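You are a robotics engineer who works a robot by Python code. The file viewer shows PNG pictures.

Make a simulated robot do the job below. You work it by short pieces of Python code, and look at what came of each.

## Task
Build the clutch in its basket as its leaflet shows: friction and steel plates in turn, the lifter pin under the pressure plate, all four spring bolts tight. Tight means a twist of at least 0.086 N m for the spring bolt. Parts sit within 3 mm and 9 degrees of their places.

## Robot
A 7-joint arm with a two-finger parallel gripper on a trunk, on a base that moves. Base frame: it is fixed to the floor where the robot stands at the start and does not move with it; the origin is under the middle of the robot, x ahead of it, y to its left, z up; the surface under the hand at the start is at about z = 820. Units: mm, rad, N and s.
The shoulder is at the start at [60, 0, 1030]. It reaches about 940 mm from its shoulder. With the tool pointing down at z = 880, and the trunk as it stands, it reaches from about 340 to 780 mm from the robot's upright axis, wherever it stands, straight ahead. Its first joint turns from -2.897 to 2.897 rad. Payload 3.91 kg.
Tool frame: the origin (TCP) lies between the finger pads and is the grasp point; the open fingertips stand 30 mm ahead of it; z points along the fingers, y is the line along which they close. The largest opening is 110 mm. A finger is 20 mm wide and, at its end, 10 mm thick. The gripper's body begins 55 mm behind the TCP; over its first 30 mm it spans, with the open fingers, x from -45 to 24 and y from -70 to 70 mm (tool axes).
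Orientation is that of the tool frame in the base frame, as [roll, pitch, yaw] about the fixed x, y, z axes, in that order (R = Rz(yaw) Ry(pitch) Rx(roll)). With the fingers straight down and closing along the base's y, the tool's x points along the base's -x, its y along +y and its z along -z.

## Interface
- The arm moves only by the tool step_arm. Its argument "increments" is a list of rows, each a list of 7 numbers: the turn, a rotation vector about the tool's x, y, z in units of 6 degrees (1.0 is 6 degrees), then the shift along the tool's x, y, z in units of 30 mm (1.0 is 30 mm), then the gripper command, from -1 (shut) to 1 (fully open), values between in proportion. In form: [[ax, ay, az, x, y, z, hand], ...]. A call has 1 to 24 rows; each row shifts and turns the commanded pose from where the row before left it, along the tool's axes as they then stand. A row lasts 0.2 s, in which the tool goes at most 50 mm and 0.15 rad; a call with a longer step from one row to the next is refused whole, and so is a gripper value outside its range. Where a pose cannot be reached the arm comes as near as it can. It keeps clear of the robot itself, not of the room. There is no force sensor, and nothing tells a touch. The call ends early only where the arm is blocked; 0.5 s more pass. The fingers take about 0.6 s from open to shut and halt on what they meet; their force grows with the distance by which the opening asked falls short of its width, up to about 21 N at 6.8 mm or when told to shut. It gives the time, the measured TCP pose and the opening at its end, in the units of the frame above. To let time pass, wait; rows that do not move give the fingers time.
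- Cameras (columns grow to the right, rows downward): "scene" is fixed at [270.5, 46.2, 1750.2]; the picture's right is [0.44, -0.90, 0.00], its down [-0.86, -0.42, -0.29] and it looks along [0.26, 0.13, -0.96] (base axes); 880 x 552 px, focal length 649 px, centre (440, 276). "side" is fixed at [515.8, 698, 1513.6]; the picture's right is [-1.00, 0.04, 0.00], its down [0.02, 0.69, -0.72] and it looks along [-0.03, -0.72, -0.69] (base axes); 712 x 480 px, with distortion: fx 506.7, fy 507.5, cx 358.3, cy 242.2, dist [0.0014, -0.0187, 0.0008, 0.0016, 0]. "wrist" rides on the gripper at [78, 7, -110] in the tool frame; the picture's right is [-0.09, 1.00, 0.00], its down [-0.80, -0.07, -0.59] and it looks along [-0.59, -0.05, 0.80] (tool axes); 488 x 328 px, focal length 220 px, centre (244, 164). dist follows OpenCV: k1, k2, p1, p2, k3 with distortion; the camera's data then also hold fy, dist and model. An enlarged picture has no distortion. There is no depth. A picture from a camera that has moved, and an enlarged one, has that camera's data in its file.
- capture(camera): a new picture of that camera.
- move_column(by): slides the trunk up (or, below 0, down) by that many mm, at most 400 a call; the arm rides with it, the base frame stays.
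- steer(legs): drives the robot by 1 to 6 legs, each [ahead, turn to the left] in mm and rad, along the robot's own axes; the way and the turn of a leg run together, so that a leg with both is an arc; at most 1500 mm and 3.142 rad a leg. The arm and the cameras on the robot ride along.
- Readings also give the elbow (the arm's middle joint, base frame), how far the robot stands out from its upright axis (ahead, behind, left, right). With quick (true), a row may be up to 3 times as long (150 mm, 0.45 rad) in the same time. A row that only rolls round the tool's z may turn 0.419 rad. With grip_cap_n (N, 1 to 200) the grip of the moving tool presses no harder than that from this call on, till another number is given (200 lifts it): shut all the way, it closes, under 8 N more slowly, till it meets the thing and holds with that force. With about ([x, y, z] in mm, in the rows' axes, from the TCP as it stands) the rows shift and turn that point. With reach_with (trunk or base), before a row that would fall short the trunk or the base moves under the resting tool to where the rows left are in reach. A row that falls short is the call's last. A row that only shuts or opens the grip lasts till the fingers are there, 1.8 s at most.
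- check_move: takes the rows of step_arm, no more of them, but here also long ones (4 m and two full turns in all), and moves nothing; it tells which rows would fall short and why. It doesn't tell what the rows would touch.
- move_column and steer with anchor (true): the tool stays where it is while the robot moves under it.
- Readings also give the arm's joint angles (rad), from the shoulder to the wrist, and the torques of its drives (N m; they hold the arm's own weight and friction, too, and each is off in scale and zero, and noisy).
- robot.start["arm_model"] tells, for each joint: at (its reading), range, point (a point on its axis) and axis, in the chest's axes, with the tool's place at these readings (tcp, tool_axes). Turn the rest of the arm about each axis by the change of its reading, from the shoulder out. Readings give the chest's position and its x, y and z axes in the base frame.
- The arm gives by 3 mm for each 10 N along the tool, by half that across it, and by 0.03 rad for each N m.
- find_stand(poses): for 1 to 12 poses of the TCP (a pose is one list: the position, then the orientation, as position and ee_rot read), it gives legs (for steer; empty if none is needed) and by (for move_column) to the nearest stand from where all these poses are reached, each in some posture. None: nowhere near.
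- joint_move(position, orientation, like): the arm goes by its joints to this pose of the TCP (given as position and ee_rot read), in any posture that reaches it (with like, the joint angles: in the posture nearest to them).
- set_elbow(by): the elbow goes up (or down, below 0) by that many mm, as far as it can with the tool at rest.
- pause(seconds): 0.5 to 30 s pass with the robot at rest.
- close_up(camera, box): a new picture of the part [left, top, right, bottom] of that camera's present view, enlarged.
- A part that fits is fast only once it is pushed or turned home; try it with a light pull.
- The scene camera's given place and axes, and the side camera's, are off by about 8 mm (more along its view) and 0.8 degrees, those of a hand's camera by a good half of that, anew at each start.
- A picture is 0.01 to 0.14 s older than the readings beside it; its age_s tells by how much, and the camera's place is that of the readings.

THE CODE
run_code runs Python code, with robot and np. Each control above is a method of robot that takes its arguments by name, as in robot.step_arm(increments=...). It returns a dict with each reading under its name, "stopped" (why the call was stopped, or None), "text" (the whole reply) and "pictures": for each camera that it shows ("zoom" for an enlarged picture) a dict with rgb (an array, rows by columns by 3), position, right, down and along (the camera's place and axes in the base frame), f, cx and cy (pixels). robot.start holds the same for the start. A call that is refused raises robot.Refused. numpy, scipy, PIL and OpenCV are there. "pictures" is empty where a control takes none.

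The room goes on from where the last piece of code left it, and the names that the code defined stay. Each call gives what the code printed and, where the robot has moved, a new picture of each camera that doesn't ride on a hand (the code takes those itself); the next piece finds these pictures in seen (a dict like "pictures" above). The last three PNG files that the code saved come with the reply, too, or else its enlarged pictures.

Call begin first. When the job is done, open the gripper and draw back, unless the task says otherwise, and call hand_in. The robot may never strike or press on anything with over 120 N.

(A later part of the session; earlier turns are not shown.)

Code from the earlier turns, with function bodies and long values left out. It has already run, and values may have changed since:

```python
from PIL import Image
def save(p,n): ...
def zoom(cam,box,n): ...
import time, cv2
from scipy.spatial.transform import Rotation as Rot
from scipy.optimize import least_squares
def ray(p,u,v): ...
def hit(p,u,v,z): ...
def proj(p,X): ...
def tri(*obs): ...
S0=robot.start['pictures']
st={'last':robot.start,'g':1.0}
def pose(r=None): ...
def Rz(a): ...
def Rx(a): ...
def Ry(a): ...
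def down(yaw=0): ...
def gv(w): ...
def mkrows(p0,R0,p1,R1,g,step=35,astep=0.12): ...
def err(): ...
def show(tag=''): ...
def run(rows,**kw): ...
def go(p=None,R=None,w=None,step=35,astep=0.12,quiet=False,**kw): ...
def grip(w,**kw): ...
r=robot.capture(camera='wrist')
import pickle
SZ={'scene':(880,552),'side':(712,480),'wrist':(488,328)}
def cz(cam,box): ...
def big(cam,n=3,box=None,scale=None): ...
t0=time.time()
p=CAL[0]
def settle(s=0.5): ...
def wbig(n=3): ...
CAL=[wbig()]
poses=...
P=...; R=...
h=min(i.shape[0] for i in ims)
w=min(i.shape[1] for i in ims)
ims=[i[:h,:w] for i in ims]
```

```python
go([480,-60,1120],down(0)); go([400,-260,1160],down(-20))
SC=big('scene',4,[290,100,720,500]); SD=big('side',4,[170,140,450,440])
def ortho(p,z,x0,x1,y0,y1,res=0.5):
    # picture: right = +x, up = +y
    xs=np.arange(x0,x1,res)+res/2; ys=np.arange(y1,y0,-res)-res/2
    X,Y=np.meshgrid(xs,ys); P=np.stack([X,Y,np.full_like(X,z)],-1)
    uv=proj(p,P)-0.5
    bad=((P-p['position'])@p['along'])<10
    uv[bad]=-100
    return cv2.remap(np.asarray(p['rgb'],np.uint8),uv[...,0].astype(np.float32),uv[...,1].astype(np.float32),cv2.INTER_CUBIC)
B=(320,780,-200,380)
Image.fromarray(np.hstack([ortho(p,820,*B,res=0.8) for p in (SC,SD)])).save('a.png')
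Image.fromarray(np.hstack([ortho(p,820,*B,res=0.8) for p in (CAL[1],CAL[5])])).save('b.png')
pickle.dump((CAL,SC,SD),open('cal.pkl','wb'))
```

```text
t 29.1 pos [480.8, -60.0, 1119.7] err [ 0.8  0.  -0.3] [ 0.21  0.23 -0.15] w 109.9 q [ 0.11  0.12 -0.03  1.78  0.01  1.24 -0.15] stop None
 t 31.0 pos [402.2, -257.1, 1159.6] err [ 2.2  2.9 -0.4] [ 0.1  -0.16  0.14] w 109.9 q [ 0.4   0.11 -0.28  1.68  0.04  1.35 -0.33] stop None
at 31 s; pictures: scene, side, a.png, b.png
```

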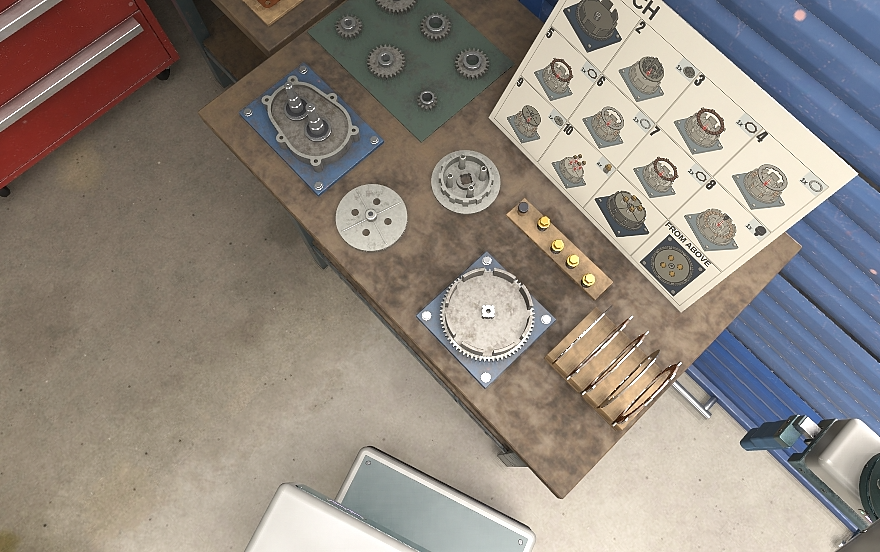

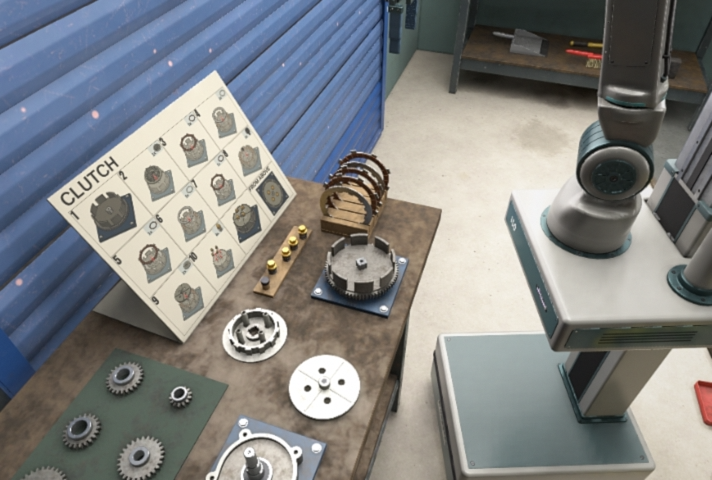

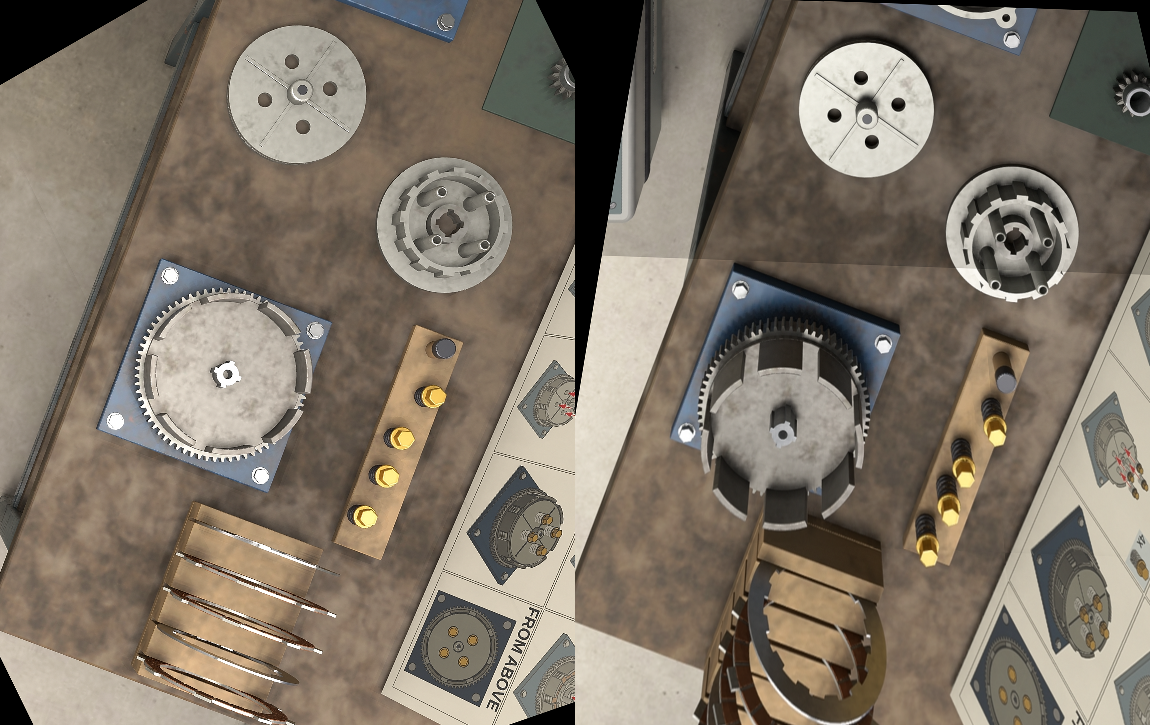

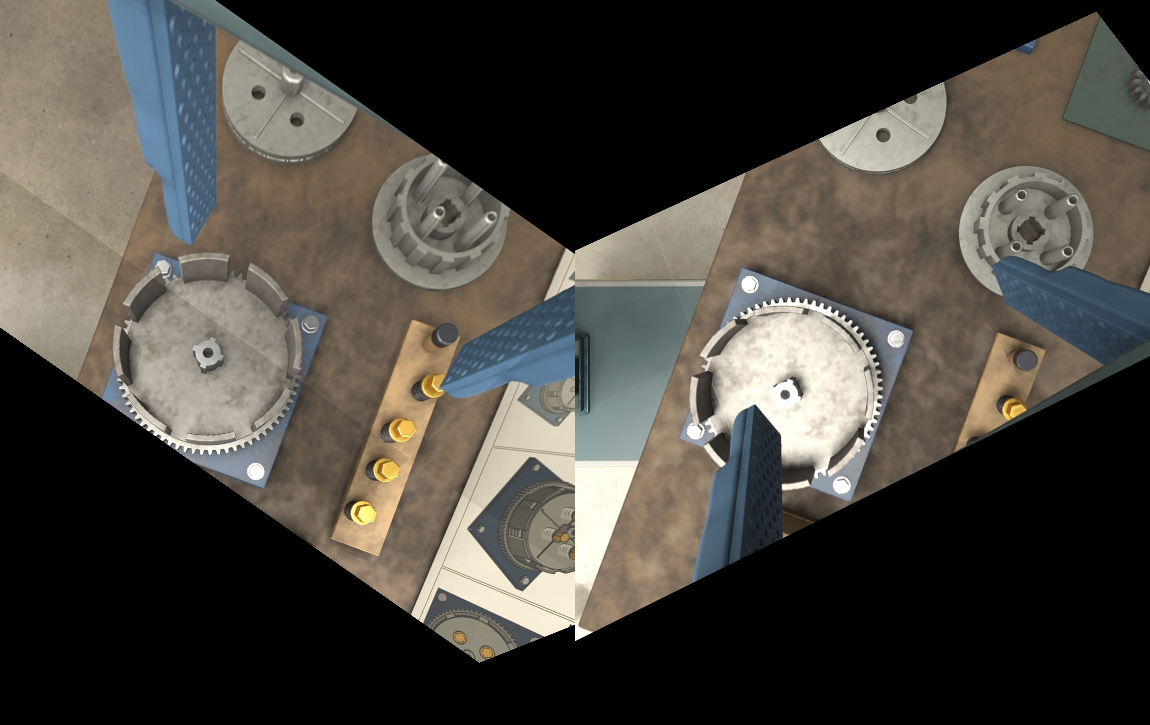

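```python
def plane_img(p,O,U,V,w,h,res):
    a=(np.arange(w)+.5)*res;b=(np.arange(h)+.5)*res
    A,Bb=np.meshgrid(a,b);P=O+A[...,None]*U+Bb[...,None]*V
    uv=proj(p,P)-0.5; uv[((P-p['position'])@p['along'])<10]=-100
    return cv2.remap(np.asarray(p['rgb'],np.uint8),uv[...,0].astype(np.float32),uv[...,1].astype(np.float32),cv2.INTER_CUBIC)
def bp(im,s1=1.2,s2=8):
    g=np.log(im.astype(np.float32).mean(-1)+10)
    return cv2.GaussianBlur(g,(0,0),s1)-cv2.GaussianBlur(g,(0,0),s2)
def corr(p,c):
    # c: 3 shift, 3 rotvec(deg) in camera axes, 1 focal
    M=np.stack([p['right'],p['down'],p['along']],1)
    u,_,vt=np.linalg.svd(M);M=u@vt
    M2=M@Rot.from_rotvec(np.radians(c[3:6])).as_matrix()
    q=dict(p);q.update(position=p['position']+M@c[:3],right=M2[:,0],down=M2[:,1],along=M2[:,2]);return q
CC={'wrist':np.zeros(6),'scene':np.zeros(6),'side':np.zeros(6)}
VIEWS=[SC,SD]+CAL
def matchall(views,O,U,V,w,h,res,hw,srch,maskf,thr=0.8):
    ims=[plane_img(v,O,U,V,w,h,res) for v in views]; bps=[bp(i) for i in ims]
    m=maskf(ims[0]); tr=[]
    for y in range(hw+srch,h-hw-srch,hw):
        for x in range(hw+srch,w-hw-srch,hw):
            if not m[y-hw-6:y+hw+6,x-hw-6:x+hw+6].all(): continue
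            T=bps[0][y-hw:y+hw,x-hw:x+hw]
            ev=np.linalg.eigvalsh(np.cov(np.stack([g.ravel() for g in np.gradient(T)])))
            if ev[0]<0.2*ev[1]: continue
            P0=O+x*res*U+y*res*V; ob={0:proj(views[0],P0)}
            for k in range(1,len(views)):
                I=bps[k][y-hw-srch:y+hw+srch,x-hw-srch:x+hw+srch]
                c=cv2.matchTemplate(I,T,cv2.TM_CCOEFF_NORMED);j,i=np.unravel_index(c.argmax(),c.shape)
                if c[j,i]<thr or min(i,j)==0 or max(i,j)==2*srch: continue
                dx=i-srch+0.5*(c[j,i-1]-c[j,i+1])/(c[j,i-1]-2*c[j,i]+c[j,i+1]);dy=j-srch+0.5*(c[j-1,i]-c[j+1,i])/(c[j-1,i]-2*c[j,i]+c[j+1,i])
                yy,xx=int(y+dy),int(x+dx)
                if (ims[k][yy-hw:yy+hw,xx-hw:xx+hw].max(-1)==0).any(): continue
                ob[k]=proj(views[k],P0+dx*res*U+dy*res*V)
            if len(ob)>=2: tr.append((P0,ob))
    return tr
def mtable(im):
    f=cv2.GaussianBlur(im,(0,0),1).astype(float);r,g,b=f[...,0],f[...,1],f[...,2]
    return (r>g*1.05)&(g>b*1.04)&(r>50)&(r<175)
ex,ey,ez=np.eye(3)
trT=matchall(VIEWS,np.array([300,400,820.]),ex,-ey,1000,1200,0.5,26,44,mtable)
print(len(trT),[sum(k in o for _,o in trT) for k in range(len(VIEWS))])
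def ba(trT,trF,x0=None,perpose=False):
    n=len(VIEWS)
    def cams(x):
        out=[]
        for k,v in enumerate(VIEWS):
            c=x[{'wrist':0,'scene':6,'side':12}[v['cam']]:][:6].copy()
            if perpose and k>=2: c=c+x[19+6*(k-2):][:6]
            out.append(corr(v,c))
        return out
    allt=trT+trF
    idx=[[i for i,(P,o) in enumerate(allt) if k in o] for k in range(n)]
    uvs=[np.array([allt[i][1][k] for i in idx[k]]).reshape(-1,2) for k in range(n)]
    def res(x,full=False):
        cs=cams(x);A=np.zeros((len(allt),3,3));b=np.zeros((len(allt),3));Ms=[]
        for k,c in enumerate(cs):
            d=c['along']+np.outer((uvs[k][:,0]-c['cx'])/c['f'],c['right'])+np.outer((uvs[k][:,1]-c['cy'])/c['f'],c['down'])
            d/=np.linalg.norm(d,axis=1)[:,None];M=np.eye(3)-d[:,:,None]*d[:,None,:];Ms.append(M)
            A[idx[k]]+=M;b[idx[k]]+=M@c['position']
        A[:len(trT),2,2]+=1e4;b[:len(trT),2]+=1e4*x[18]
        X=np.linalg.solve(A,b[...,None])[...,0]
        rr=[np.einsum('nij,nj->ni',Ms[k],X[idx[k]]-cs[k]['position']) for k in range(n)]
        if full: return X,rr
        pr=[x[:3]/50,x[6:9]/80,x[12:15]/80]
        if perpose: pr.append((x[19:].reshape(-1,6)/np.array([.3,.3,.3,.06,.06,.06])).ravel()*0.3)
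        return np.concatenate([r.ravel() for r in rr]+pr)
    if x0 is None: x0=np.r_[np.zeros(18),820.]
    if perpose and len(x0)==19: x0=np.r_[x0,np.zeros(6*(n-2))]
    s=least_squares(res,x0,loss='soft_l1',f_scale=0.3 if not perpose else 1,x_scale='jac')
    X,rr=res(s.x,True)
    print(s.x[:18].reshape(3,6),s.x[18],[round(float(np.median(np.linalg.norm(r,axis=1))),2) for r in rr])
    if perpose: print(s.x[19:].reshape(-1,6))
    return s.x,X,rr
x,X,rr=ba(trT,[])
```

```text
243 [243, 201, 98, 74, 91, 108, 95, 134, 119]
[[ -6.06  -0.97  -6.13   0.34  -0.14   0.52]
 [ -2.39   1.69  -5.23  -0.03   0.39   0.24]
 [ -4.78  -4.06 -21.9    0.02   0.22   0.11]] 818.6153315033972 [0.15, 0.22, 0.69, 0.65, 0.25, 0.4, 0.48, 0.35, 0.61]
at 31 s; pictures: none, as the robot has not moved
```

```python
def setcc(x):
    CC['wrist']=x[:6].copy();CC['scene']=x[6:12].copy();CC['side']=x[12:18].copy()
def C(p): return corr(p,CC[p['cam']])
setcc(x); CV=[C(v) for v in VIEWS]
s0=C(dict(S0['scene'],cam='scene'));d0=C(dict(S0['side'],cam='side'))
bl=tri((s0,489,117),(d0,184,343));br=tri((s0,680,310),(d0,297,197));tr_=tri((s0,858,174),(d0,217,71));print(bl,br,tr_)
bl,br,tr_=bl[0],br[0],tr_[0]
U=(br-bl)/np.linalg.norm(br-bl);V=tr_-br;V-=U*(U@V);V/=np.linalg.norm(V)
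trT=matchall(CV,np.array([300,400,x[18]]),ex,-ey,1000,1200,0.5,26,10,mtable)
trL=matchall(CV,bl,U,V,840,400,0.5,24,20,lambda im:im.max(-1)>5,thr=0.8)
trB=matchall(CV,np.array([420,150,850.]),ex,-ey,280,280,0.5,16,20,lambda im:(np.hypot(*np.meshgrid(np.arange(280)-140,np.arange(280)-140))<100)&(np.hypot(*np.meshgrid(np.arange(280)-140,np.arange(280)-140))>26),thr=0.75)
for t in (trT,trL,trB): print(len(t),[sum(k in o for _,o in t) for k in range(len(VIEWS))])
x1,X,rr=ba(trT,trL+trB,x)
print('floor z',np.median(X[len(trT)+len(trL):,2]))
x2,X,rr=ba(trT,trL+trB,x1,True)
print('floor z',np.median(X[len(trT)+len(trL):,2]))
```

```text
(array([792.39, 208.24, 824.27]), [1.32, 1.32]) (array([ 624.78, -179.25,  818.59]), [2.83, 2.83]) (array([ 760.5 , -242.86, 1085.47]), [1.87, 1.87])
259 [259, 211, 106, 77, 96, 107, 100, 146, 132]
201 [201, 201, 29, 72, 6, 6, 41, 7, 0]
35 [35, 16, 35, 29, 19, 32, 28, 26, 31]
[[ -5.38  -1.57  -5.79   0.26  -0.25   0.49]
 [ -2.34  -0.61  -2.8   -0.16   0.39   0.25]
 [ -5.56  -3.65 -19.     0.04   0.27   0.11]] 818.9564072229604 [0.15, 0.17, 0.62, 0.56, 0.3, 0.44, 0.35, 0.38, 0.83]
floor z 855.2958779008294
[[ -5.45  -2.62  -4.18   0.09  -0.14   0.17]
 [ -3.61  -0.68   5.89  -0.18   0.52  -0.11]
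 [ -0.62  -4.39 -10.49   0.02  -0.08  -0.1 ]] 820.3182438536046 [0.07, 0.07, 0.11, 0.07, 0.08, 0.09, 0.09, 0.07, 0.07]
[[ 0.04 -0.64  0.1   0.1  -0.02 -0.03]
 [ 0.09  0.58 -0.14  0.01 -0.05  0.02]
 [-0.28 -0.14  0.09 -0.02 -0.01  0.04]
 [ 0.68  0.27 -0.01 -0.04  0.05 -0.07]
 [-0.15 -0.12 -0.04 -0.04 -0.    0.03]
 [-0.52 -0.03  0.34 -0.01 -0.08  0.02]
 [ 0.18  0.06 -0.35  0.01  0.12 -0.02]]
floor z 856.1099036372946
at 31 s; pictures: none, as the robot has not moved
```

```python
setcc(x2)
CV=[C(v) if k<2 else corr(v,x2[:6]+x2[19+6*(k-2):][:6]) for k,v in enumerate(VIEWS)]
pickle.dump((x2,CC),open('cc.pkl','wb'))
from PIL import ImageDraw
def oview(p,z,c,half,px=560,grid=10):
    res=2*half/px
    im=ortho(p,z,c[0]-half,c[0]+half-1e-6,c[1]-half+1e-6,c[1]+half,res)[:px,:px].copy()
    if grid:
        for g in np.arange(-(half//grid)*grid,half,grid):
            k=int(round(px/2+g/res))
            if 0<=k<px: im[:6,k]=(255,0,0);im[k,:6]=(255,0,0)
        im[px//2,px//2-6:px//2+6]=(255,0,0);im[px//2-6:px//2+6,px//2]=(255,0,0)
    return im
def sheet(ims,n,cols=2):
    ims=list(ims)
    h=max(i.shape[0] for i in ims);w=max(i.shape[1] for i in ims)
    ims=[np.pad(i,((0,h-i.shape[0]),(0,w-i.shape[1]),(0,0))) for i in ims]
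    while len(ims)%cols: ims.append(np.zeros_like(ims[0]))
    Image.fromarray(np.vstack([np.hstack(ims[i:i+cols]) for i in range(0,len(ims),cols)])).save(n)
sheet([oview(CV[k],872,(489,75),20,400,5) for k in (0,1,2,3,4,6)],'a.png',3)
sheet([oview(CV[k],878,(489,75),75,600) for k in (0,1,2,6)],'b.png',2)
```

```text
at 31 s; pictures: a.png, b.png
```

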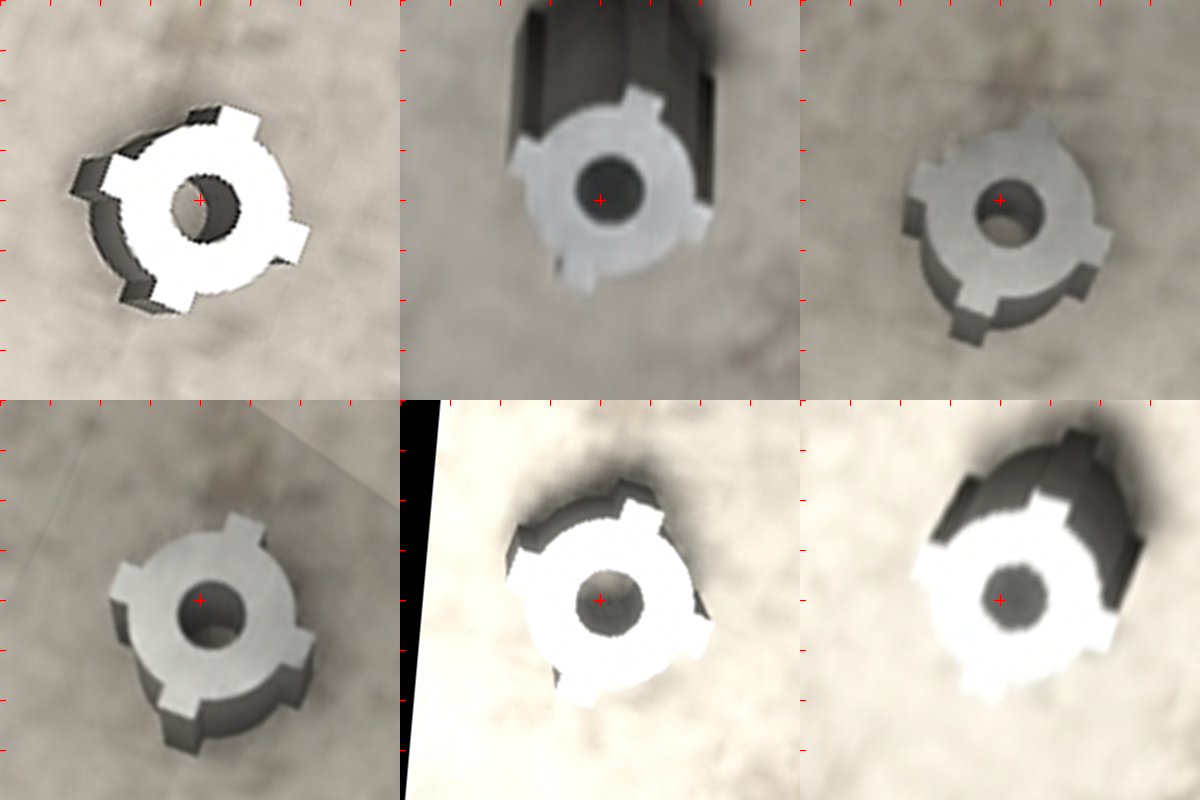

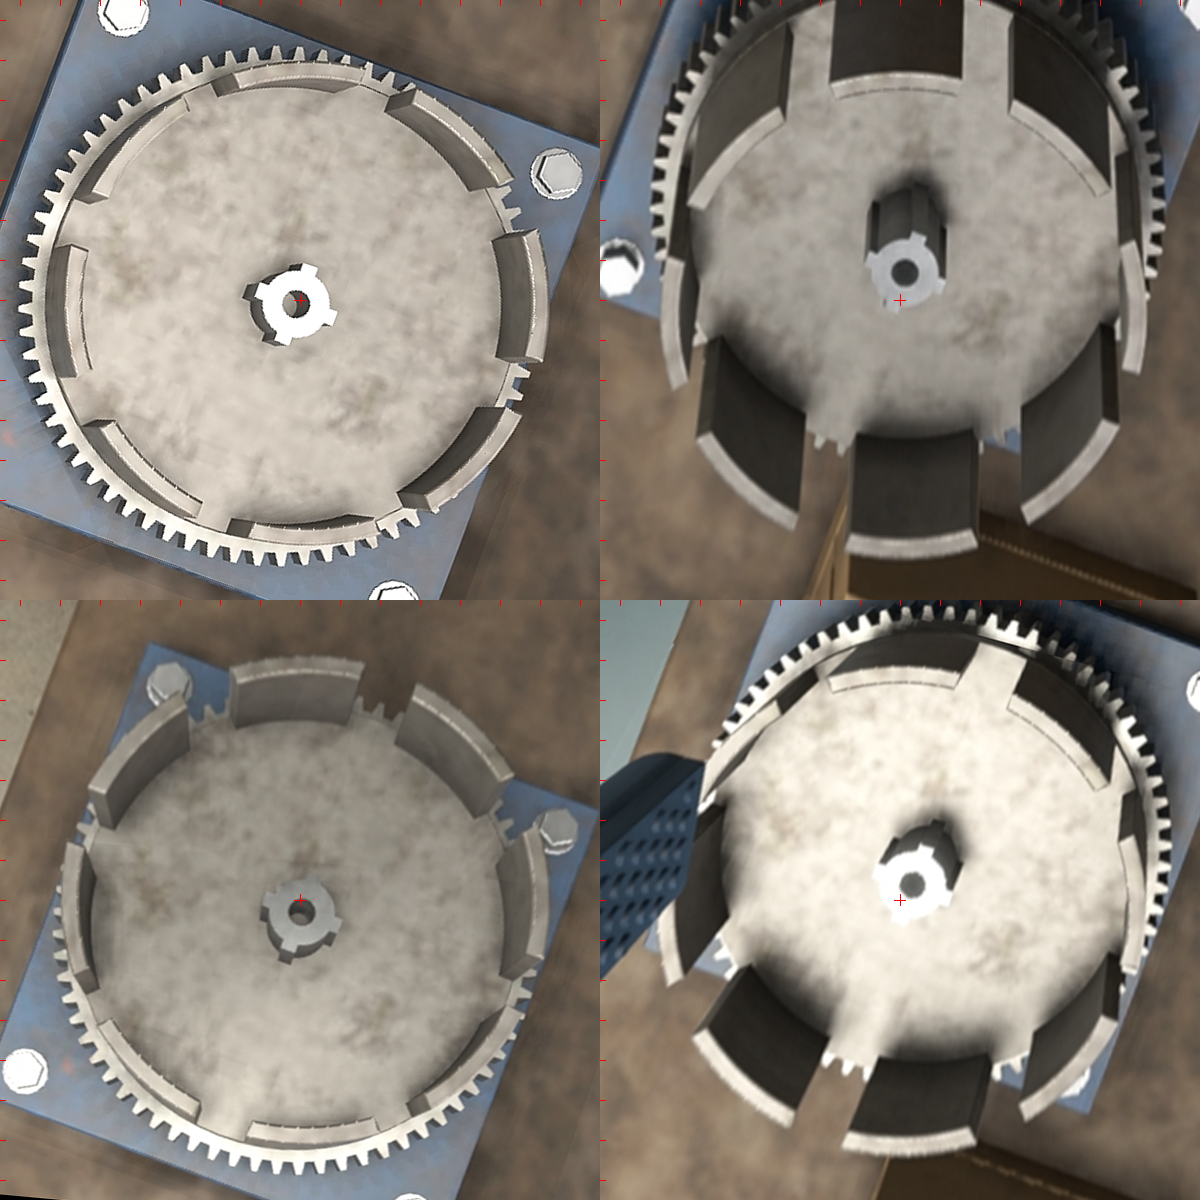

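```python
def opt(p,z,c,half,px,u,v):
    res=2*half/px
    P=np.array([c[0]+(u-px/2)*res,c[1]-(v-px/2)*res,z]); uv=proj(p,P); return (p,uv[0],uv[1])
print('shaft',tri(*[opt(CV[k],872,(489,75),20,400,u,v) for k,u,v in [(0,206,208),(1,209,190),(2,209,213),(3,211,215),(4,209,202),(6,215,197)]]))
for nm,pts in [('w1',[(0,535,229),(1,534,240),(2,534,228)]),('w2',[(0,543,360),(1,539,374),(2,542,360),(6,537,373)]),('w3',[(0,424,513),(1,429,525),(6,425,521)]),('w4',[(1,247,552),(6,243,546),(0,248,537),(2,245,535)])]:
    X,e=tri(*[opt(CV[k],878,(489,75),75,600,u,v) for k,u,v in pts]);d=X[:2]-[490.1,74.2];print(nm,X,e,np.hypot(*d),np.degrees(np.arctan2(d[1],d[0])))
sheet([oview(CV[k],843,(673,195),60,600) for k in (0,1,6,4)],'a.png',2)
sheet([oview(CV[k],825,(557,300),60,600) for k in (0,1)],'b.png',2)
```

```text
shaft (array([490.  ,  74.24, 870.13]), [0.07, 0.18, 0.06, 0.1, 0.11, 0.02])
w1 [547.09  92.37 880.23] [0.28, 0.35, 0.32] 59.81527522419194 17.681559361453846
w2 [548.51  59.51 881.38] [0.48, 0.28, 0.33, 0.44] 60.230648109351755 -14.118264418130652
w3 [520.43  21.52 880.1 ] [1.03, 0.89, 0.15] 60.783909963349835 -60.07111362781129
w4 [475.54  15.89 881.14] [0.56, 0.32, 0.28, 0.41] 60.10366127014451 -104.01780286208464
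at 31 s; pictures: a.png, b.png
```

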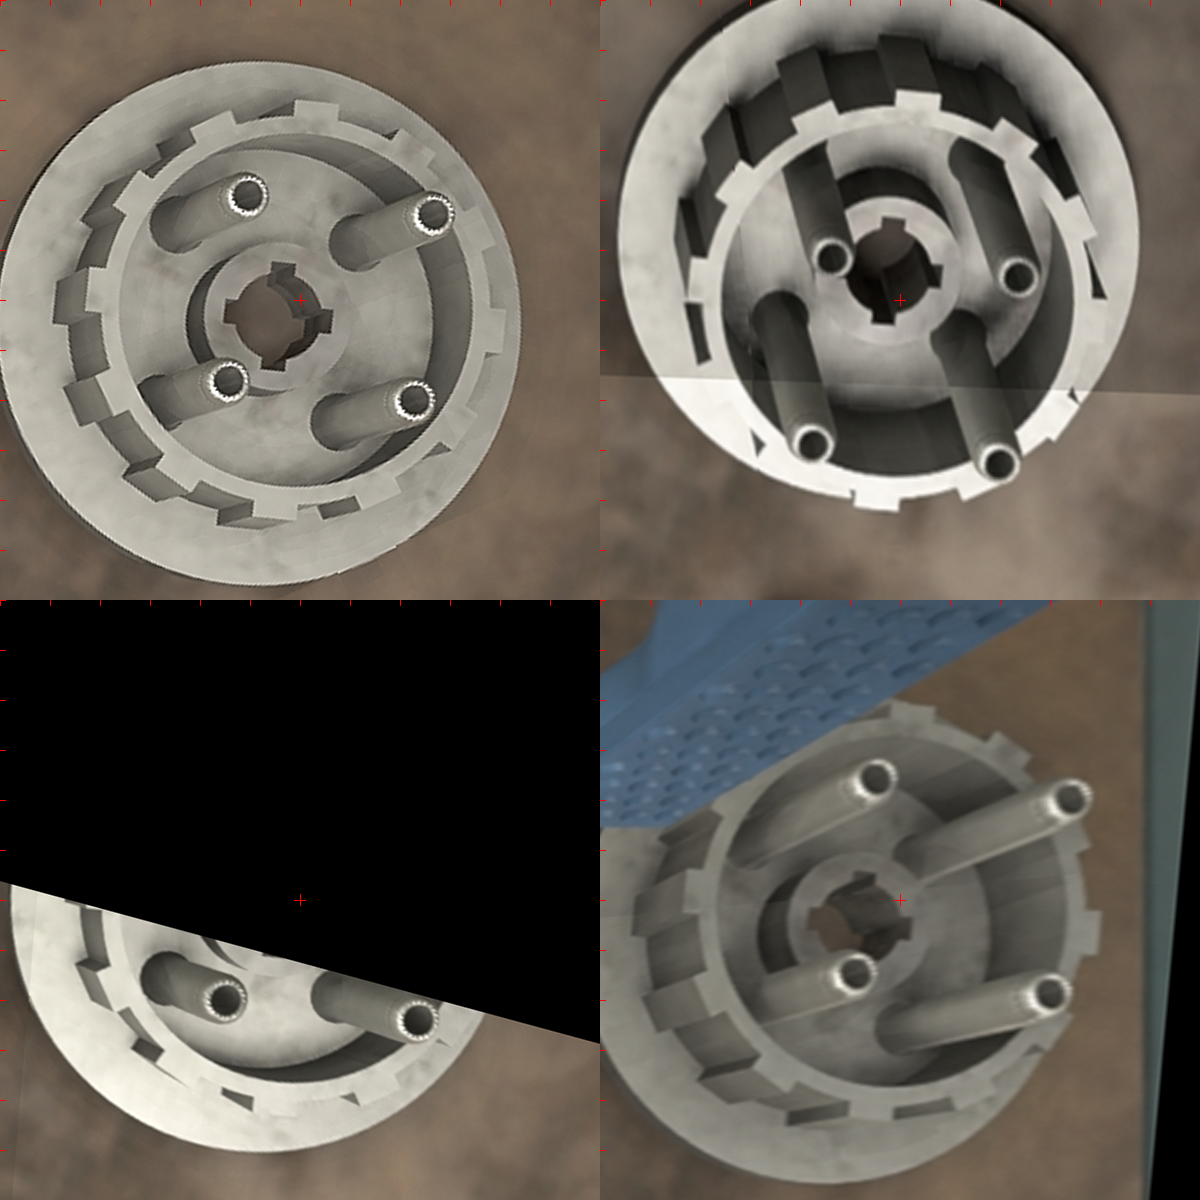

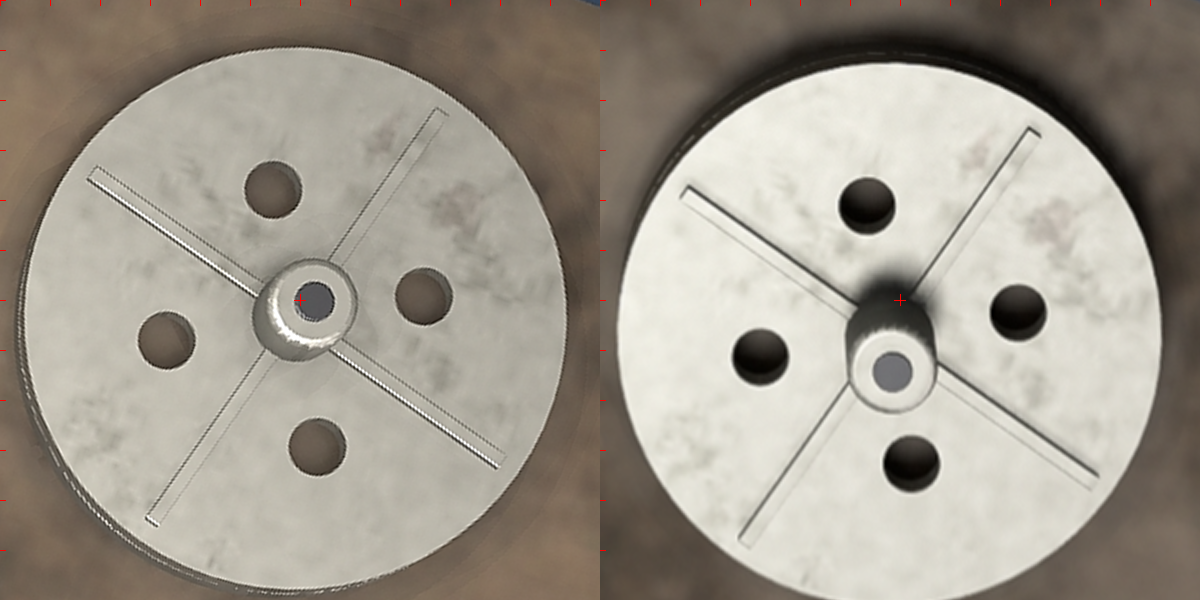

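```python
def T(z,c,half,px,pts,views=None): 
    views=views or CV
    return tri(*[opt(views[k],z,c,half,px,u,v) for k,u,v in pts])
H=(843,(673,195),60,600)
posts=[T(*H,p) for p in ([(0,246,195),(1,232,257),(4,276,178)],[(0,433,214),(1,418,276),(4,470,198)],[(0,414,400),(1,399,463),(4,450,393),(6,417,420)],[(0,228,381),(1,213,443),(4,255,373),(6,226,400)])]
for p in posts: print(p)
PP=np.array([p[0] for p in posts]);hc=PP.mean(0);print(hc,np.linalg.norm(PP-hc,axis=1),np.degrees(np.arctan2(*(PP-hc)[:,[1,0]].T)))
for nm,p in [('spl',[(0,316,101),(1,318,91),(4,313,103)]),('spl2',[(0,502,331),(1,504,323),(4,499,333)]),('key',[(0,284,264),(1,294,219),(4,266,273)]),('key2',[(0,331,321),(1,342,276),(4,312,328)]),('flange',[(0,262,323),(1,279,237)])]:
    X,e=T(*H,p);d=X[:2]-hc[:2];print(nm,X,e,np.hypot(*d),np.degrees(np.arctan2(d[1],d[0])))
Hh=(825,(557,300),60,600)
hs=[T(*Hh,p) for p in ([(0,273,190),(1,267,206)],[(0,424,296),(1,418,312)],[(0,317,447),(1,311,463)],[(0,166,340),(1,160,356)])]
HP=np.array([p[0] for p in hs]);pc=HP.mean(0);print(hs,pc,np.linalg.norm(HP-pc,axis=1),np.degrees(np.arctan2(*(HP-pc)[:,[1,0]].T)))
print('knob',T(*Hh,[(0,314,301),(1,292,372)]))
sheet([oview(CV[k],850,(632,40),90,600) for k in (0,1,2,3)],'a.png',2)
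```

```text
(array([656.51, 213.54, 856.7 ]), [0.23, 0.08, 0.23])
(array([693.09, 209.79, 856.71]), [0.05, 0.14, 0.13])
(array([689.32, 173.15, 856.7 ]), [0.05, 0.1, 0.14, 0.08])
(array([652.93, 176.93, 856.48]), [0.12, 0.09, 0.08, 0.12])
[672.96 193.35 856.65] [26.04 25.99 26.   25.9 ] [ 129.18   39.24  -51.   -140.66]
spl [677.15 235.31 840.99] [0.11, 0.12, 0.14] 42.166672662905135 84.29620498361604
spl2 [714.35 189.   841.28] [0.12, 0.09, 0.2] 41.616484750550384 -6.004241386078188
key [674.22 203.87 833.02] [0.01, 0.17, 0.18] 10.589511315084476 83.1714175979538
key2 [683.84 192.36 833.02] [0.11, 0.06, 0.15] 10.92100982124319 -5.233352651088333
flange [673.45 193.44 823.75] [0.35, 0.35] 0.4936859681067015 10.420370625927488
[(array([550.31, 320.88, 828.87]), [0.11, 0.11]), (array([580.37, 299.78, 828.85]), [0.13, 0.13]), (array([559.08, 269.72, 828.8 ]), [0.12, 0.12]), (array([529.03, 291.02, 828.82]), [0.1, 0.1])] [554.7  295.35 828.84] [25.91 26.05 26.01 26.03] [  99.74    9.79  -80.29 -170.43]
knob (array([554.56, 295.36, 841.43]), [0.08, 0.08])
at 31 s; pictures: a.png
```

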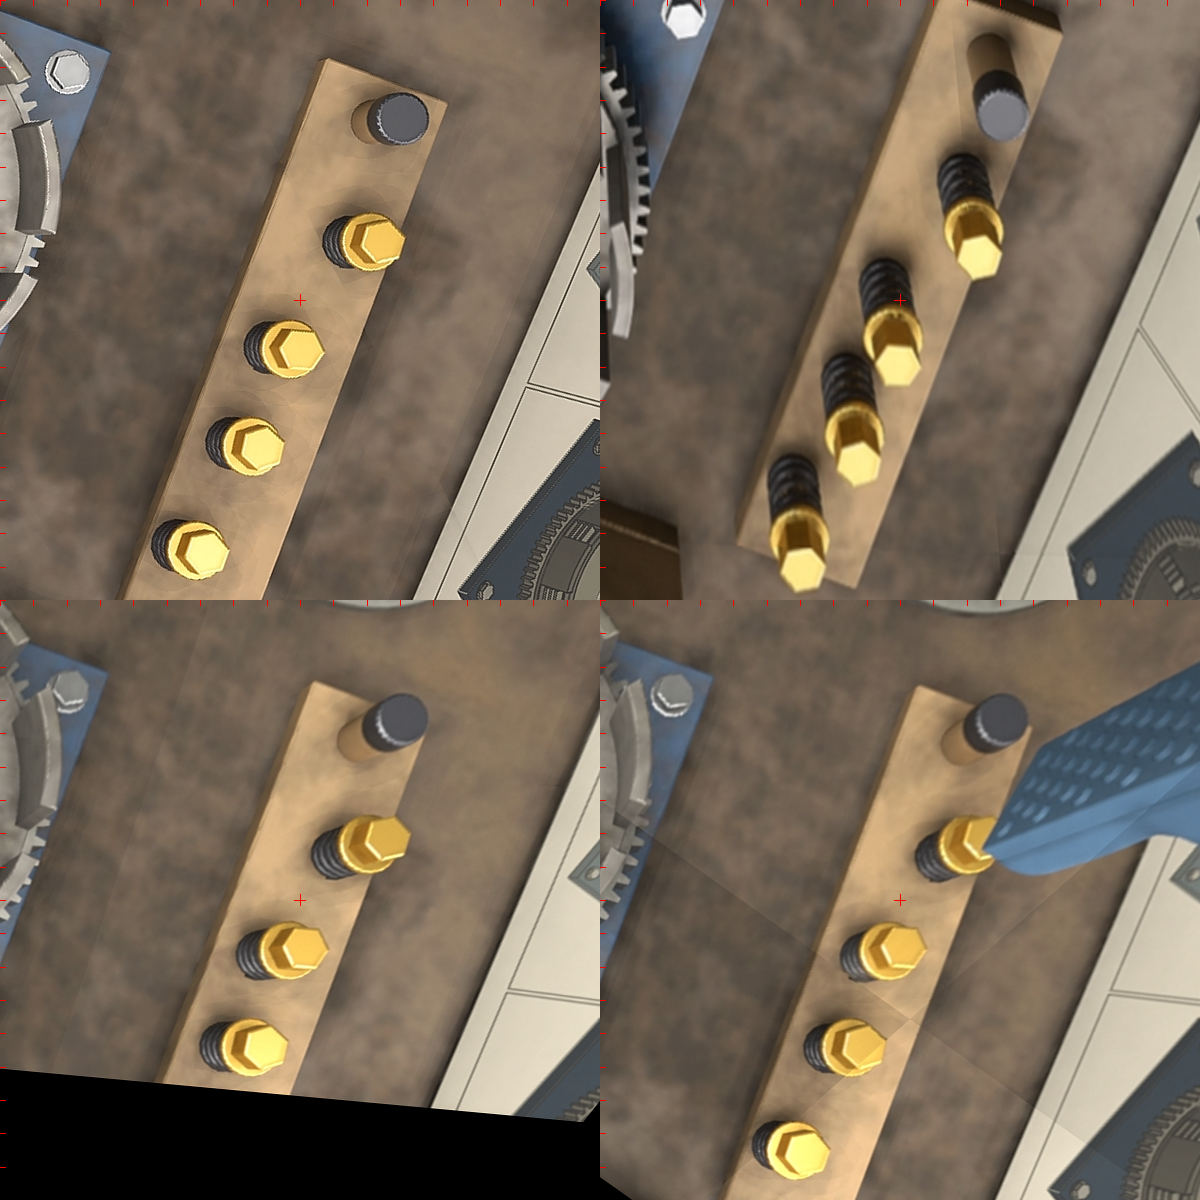

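```python
Hb=(850,(632,40),90,600)
pin=T(*Hb,[(0,402,117),(1,402,115),(2,402,118),(3,402,118)]);print(pin)
bolts=[T(*Hb,p) for p in ([(0,382,242),(1,379,256),(2,387,238)],[(0,302,349),(1,298,364),(2,306,346),(3,304,346)],[(0,262,448),(1,258,463),(2,264,446),(3,264,446)],[(0,207,553),(1,202,568),(3,207,551)])]
for b in bolts: print(b)
sheet([oview(CV[k],876,(505,-105),100,600) for k in (0,8)],'a.png',2)
TH=-20.5
tu=Rz(TH)@ex; tv=Rz(TH)@ey
def vview(p,c,half=70,px=560,ang=None):
    u=Rz(TH if ang is None else ang)@ex
    res=2*half/px
    im=plane_img(p,np.array(c)-half*u+half*ez,u,-ez,px,px,res).copy()
    for g in np.arange(-(half//10)*10,half,10):
        k=int(round(px/2+g/res))
        if 0<=k<px: im[:6,k]=(255,0,0);im[k,:6]=(255,0,0)
    im[px//2,px//2-6:px//2+6]=(255,0,0);im[px//2-6:px//2+6,px//2]=(255,0,0)
    return im
sheet([vview(CV[k],(520,-45,878)) for k in (1,8)],'b.png',2)
```

```text
(array([662.89,  94.86, 849.4 ]), [0.07, 0.16, 0.13, 0.09])
(array([654.78,  57.51, 854.59]), [0.2, 0.08, 0.21])
(array([630.69,  25.58, 854.88]), [0.16, 0.15, 0.24, 0.05])
(array([618.73,  -3.92, 854.77]), [0.19, 0.07, 0.19, 0.18])
(array([602.12, -35.1 , 854.89]), [0.35, 0.14, 0.29])
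at 31 s; pictures: a.png, b.png
```

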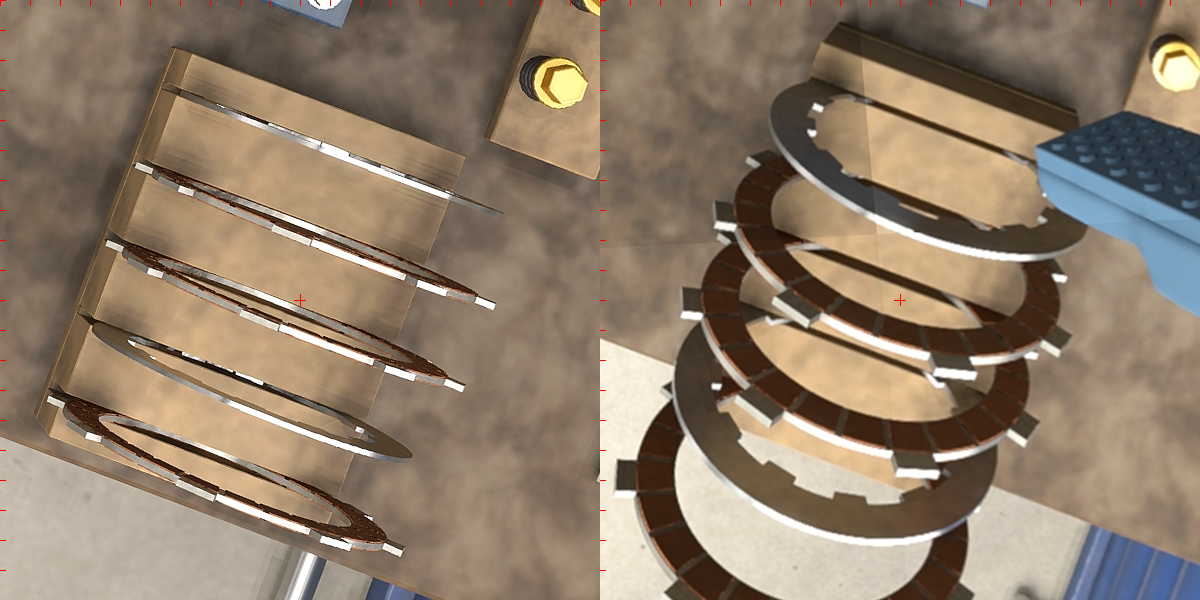

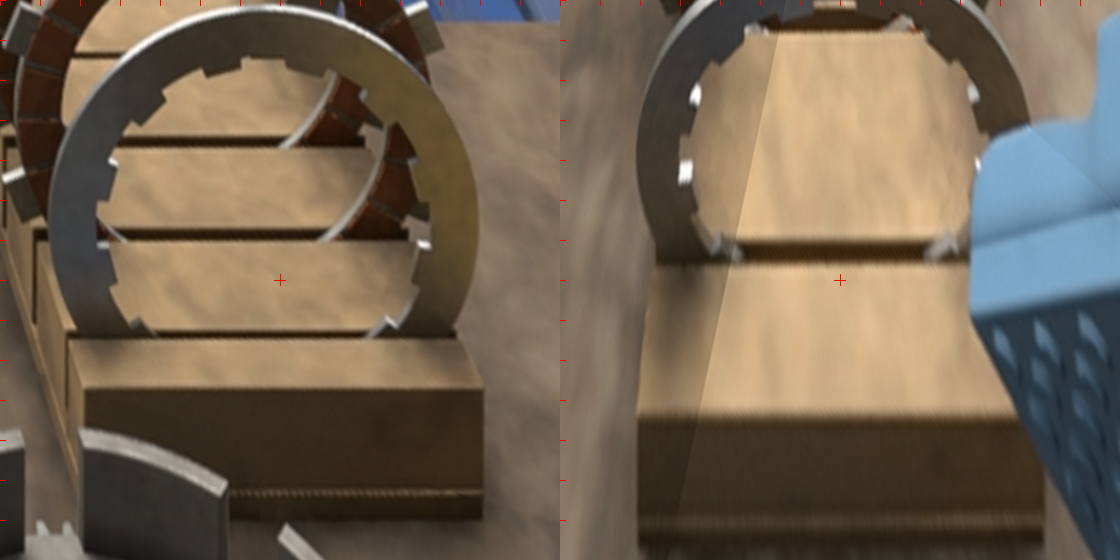

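```python
def fine(p=None,R=None,tol=0.25,atol=0.12,n=5,axes=(1,1,1),quiet=False):
    p=np.array(p,float); R=st['R'] if R is None else R
    for i in range(n):
        P,Rm=pose(); e=(p-P)*np.array(axes); a=Rot.from_matrix(R@Rm.T).as_rotvec()
        if np.abs(e).max()<tol and np.degrees(np.abs(a).max())<atol: break
        if np.linalg.norm(e)>6: print('big error',e); break
        go(st['p']+e*0.9,Rot.from_rotvec(a*0.9).as_matrix()@st['R'],quiet=True)
    P,Rm=pose()
    if not quiet: print('fine',i,'pos',P,'res',P-p,np.degrees(Rot.from_matrix(Rm@R.T).as_rotvec()),'cmd-off',st['p']-p,'w',st['last']['grip_width'])
def mv(p,R=None,w=None,step=35,**kw):
    go(p,R,w,step=step,quiet=True); fine(p,R if R is not None else st['R'],**kw)
REF=CV[0]
def localize(p,verbose=True,extra=True):
    q=C(p)
    tr=matchall([REF,q],np.array([340,380,820.3]),ex,-ey,900,1200,0.5,22,8,mtable,thr=0.8)
    if len(tr)<4:
        print('localize: few',len(tr)); return q
    P=np.array([t[0] for t in tr]);uv=np.array([t[1][1] for t in tr])
    def res(c):
        k=corr(q,c); d=(P-k['position'])@k['along']
        return np.r_[((proj(k,P)-uv)*d[:,None]/k['f']).ravel()/0.15,c/np.array([.5,.5,.5,.1,.1,.1])]
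    s=least_squares(res,np.zeros(6),loss='soft_l1')
    k=corr(q,s.x)
    if verbose: print('localize n',len(tr),'rms',round(float(np.median(np.abs(s.fun[:-6]))*0.15),3),'shift',k['position']-q['position'],'rot',s.x[3:])
    return k
HUB=hc.copy(); Rh=down(-5.8)
go([520,0,1100],down(-5.8)); go([HUB[0],HUB[1],960],Rh,w=104)
mv([HUB[0],HUB[1],905],Rh)
w=localize(wbig())
save(w,'a.png')
sheet([oview(w,856.65,HUB,50,600)],'b.png',1)
```

```text
t 33.3 pos [519.6, 0.5, 1099.9] err [-0.4  0.5 -0.1] [-0.09  0.01 -0.08] w 109.9 q [ 0.01  0.22  0.01  1.72 -0.    1.21  0.11] stop None
 t 35.7 pos [673.7, 193.2, 958.1] err [ 0.74 -0.15 -1.9 ] [-0.09  0.01 -0.14] w 103.9 q [-0.28  0.83  0.06  1.13 -0.05  1.19  0.44] stop None
fine 4 pos [672.9 193.  905.1] res [-0.06 -0.35  0.1 ] [-0.1  -0.05 -0.14] cmd-off [ 0.55 -0.92  0.54] w 103.9
localize n 94 rms 0.07 shift [ 1.29 -0.17 -0.53] rot [-0.03 -0.    0.02]
at 39 s; pictures: scene, side, a.png, b.png
```

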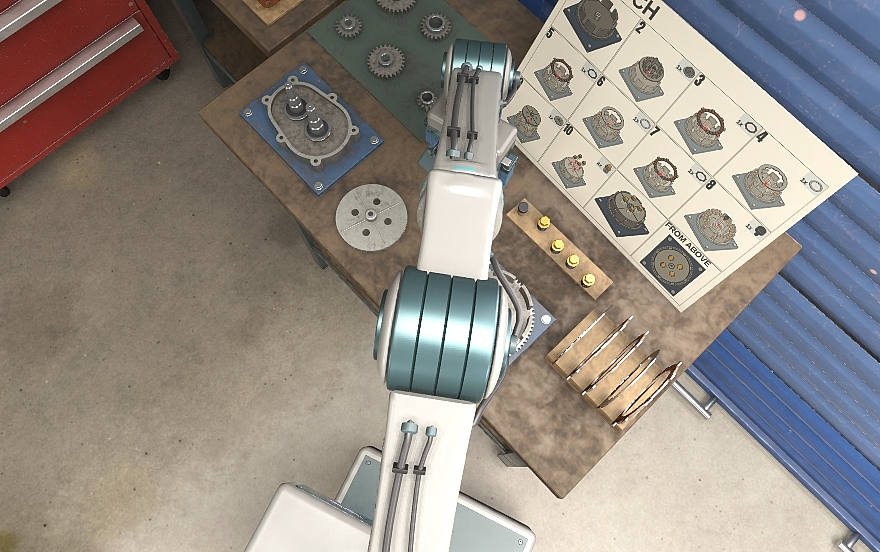

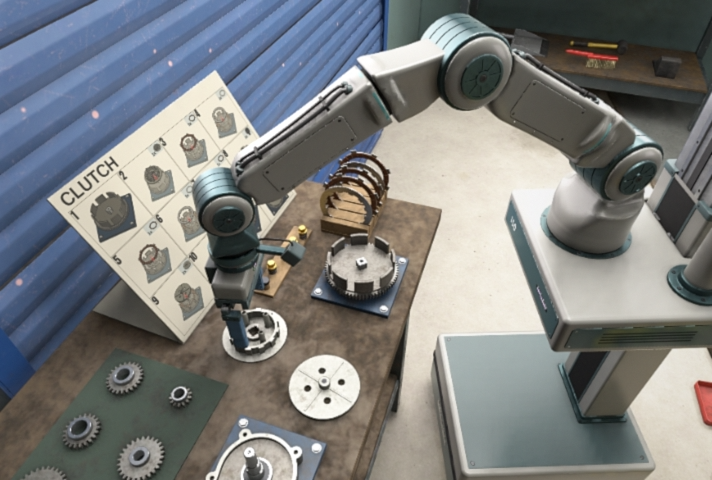

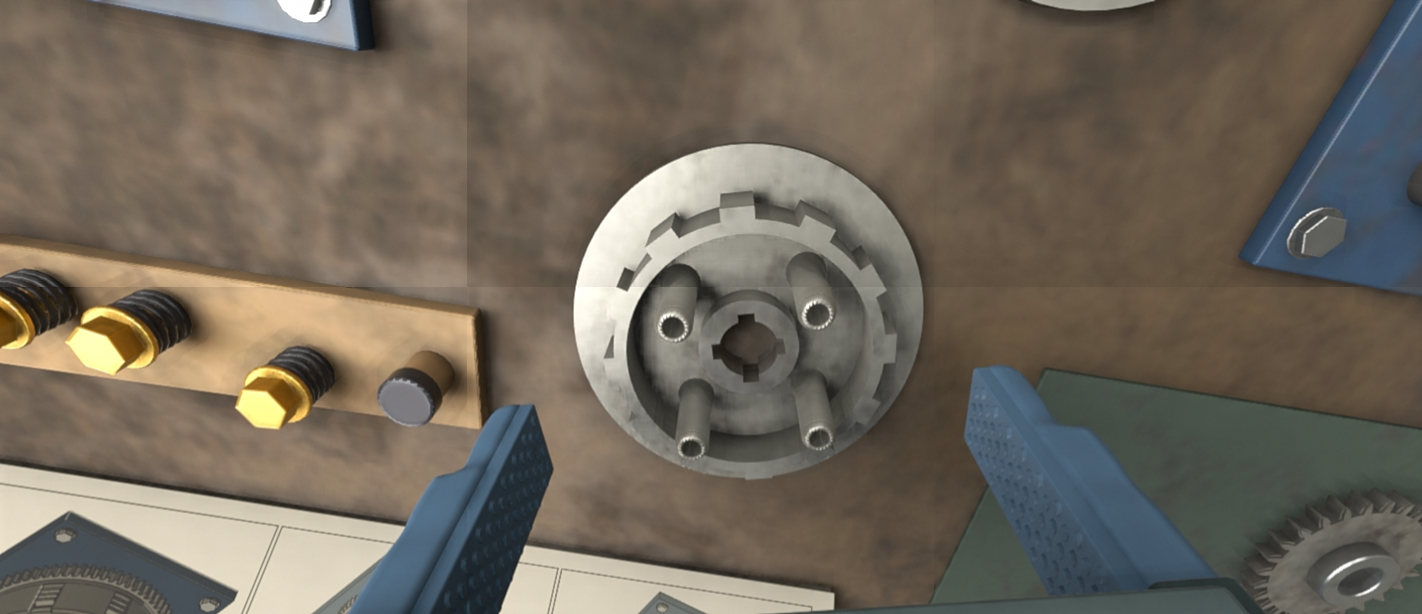

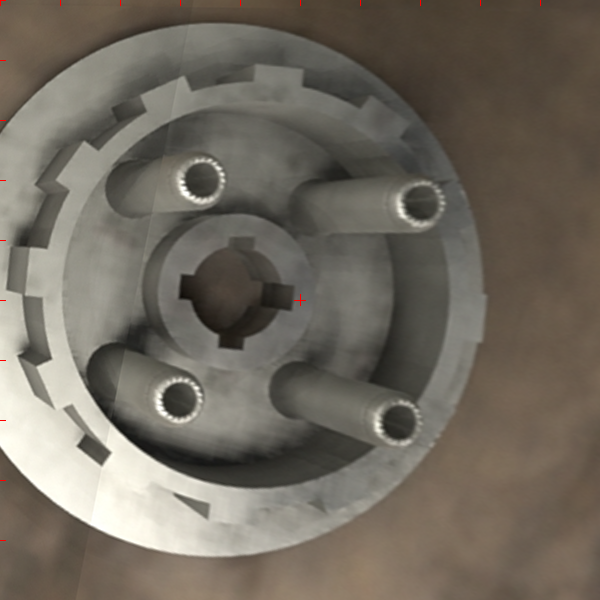

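```python
# hand-eye (corrected) from many views
def HE(v):
    q=C(v);P,R=v['tool'];M=np.stack([q['right'],q['down'],q['along']],1);return R.T@(q['position']-P),R.T@M
hs_=[HE(v) for v in CAL];HEp=np.mean([h[0] for h in hs_],0);HER=Rot.from_matrix([h[1] for h in hs_]).mean().as_matrix()
print(HEp,np.std([h[0] for h in hs_],0))
def toolof(k):
    M=np.stack([k['right'],k['down'],k['along']],1);R=M@HER.T;return k['position']-R@HEp,R
def intool(k):
    q=dict(k);q.update(position=HEp,right=HER[:,0],down=HER[:,1],along=HER[:,2]);return q
def draw(p,curves,col=(255,0,0),im=None):
    im=np.ascontiguousarray(p['rgb']).copy() if im is None else im
    for c in curves:
        uv=proj(p,np.array(c,float))-0.5
        cv2.polylines(im,[np.round(uv*16).astype(np.int32)],False,col,1,cv2.LINE_AA,4)
    return im
def fingers(wd):
    out=[]
    for s in(1,-1):
        a,b=s*wd/2,s*(wd/2+10)
        out+=[[(10,a,30),(10,b,30),(-10,b,30),(-10,a,30),(10,a,30)],[(10,a,30),(10,a,0)],[(10,b,30),(10,b,0)],[(-10,a,30),(-10,a,0)]]
    return out
ims=[]
for box in([140,120,222,175],[300,110,382,165]):
    z=intool(cz('wrist',box)); ims.append(draw(z,fingers(103.9)))
sheet(ims,'a.png')
print(toolof(w)[0],pose()[0])
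```

```text
[  83.29    1.89 -112.02] [0.85 0.6  0.46]
[673.54 193.56 904.46] [672.9 193.  905.1]
at 39 s; pictures: a.png
```

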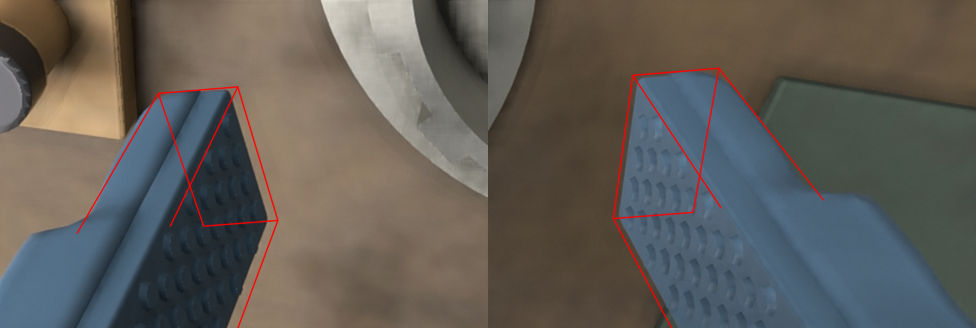

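```python
for v,k in zip(CAL+[w],CV[2:]+[w]):
    P,R=v['tool'];M=np.stack([k['right'],k['down'],k['along']],1)
    print(P,R.T@(k['position']-P),np.degrees(Rot.from_matrix(R.T@M@HER.T).as_rotvec()),'| nominal',HE(v)[0] if v is not w else '')
for i in range(4):
    settle(); z=robot.capture(camera='wrist')['pictures']['wrist'];P,R=pose();print(P,st['last']['ee_rot'],z['position'],R.T@(z['position']-P))
```

```text
[ 469.5   81.1 1020. ] [  82.73    1.7  -111.76] [-0.08 -0.   -0.03] | nominal [  82.28    1.62 -112.23]
[540.4  62.5 998.3] [  84.02    2.32 -113.05] [ 0.04 -0.08  0.05] | nominal [  84.41    2.26 -112.58]
[561.1 121.1 959.7] [  83.85    1.41 -111.92] [ 0.01  0.03 -0.08] | nominal [  83.78    1.68 -112.08]
[520.6  61.  959.1] [  84.2     1.3  -111.93] [-0.    0.06 -0.05] | nominal [  84.47    0.64 -111.76]
[ 539.5  131.7 1000.9] [  82.85    2.21 -111.11] [ 0.04 -0.02  0.06] | nominal [  82.72    2.35 -111.15]
[559.6 101.7 999.5] [  82.74    1.71 -112.26] [0.05 0.   0.  ] | nominal [  82.87    2.24 -112.55]
[ 560.2   60.7 1050.4] [  82.63    2.66 -112.14] [-0.06  0.02  0.04] | nominal [  82.49    2.47 -111.83]
[672.9 193.  905.1] [  82.74    2.32 -111.36] [-0.06 -0.01 -0.05] | nominal 
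[672.9 193.  905.1] [-3.14, 0.001, 3.038] [ 594.9  208.7 1015.1] [  79.1     7.37 -110.09]
[672.9 193.1 905.1] [-3.14, 0.001, 3.038] [ 594.9  208.7 1015.1] [  79.08    7.28 -110.09]
[672.9 193.  905.1] [-3.14, 0.001, 3.038] [ 594.9  208.7 1015.1] [  79.1     7.37 -110.09]
[672.9 193.  905.1] [-3.14, 0.001, 3.038] [ 594.9  208.7 1015.1] [  79.1     7.37 -110.09]
at 41 s; pictures: scene, side
```

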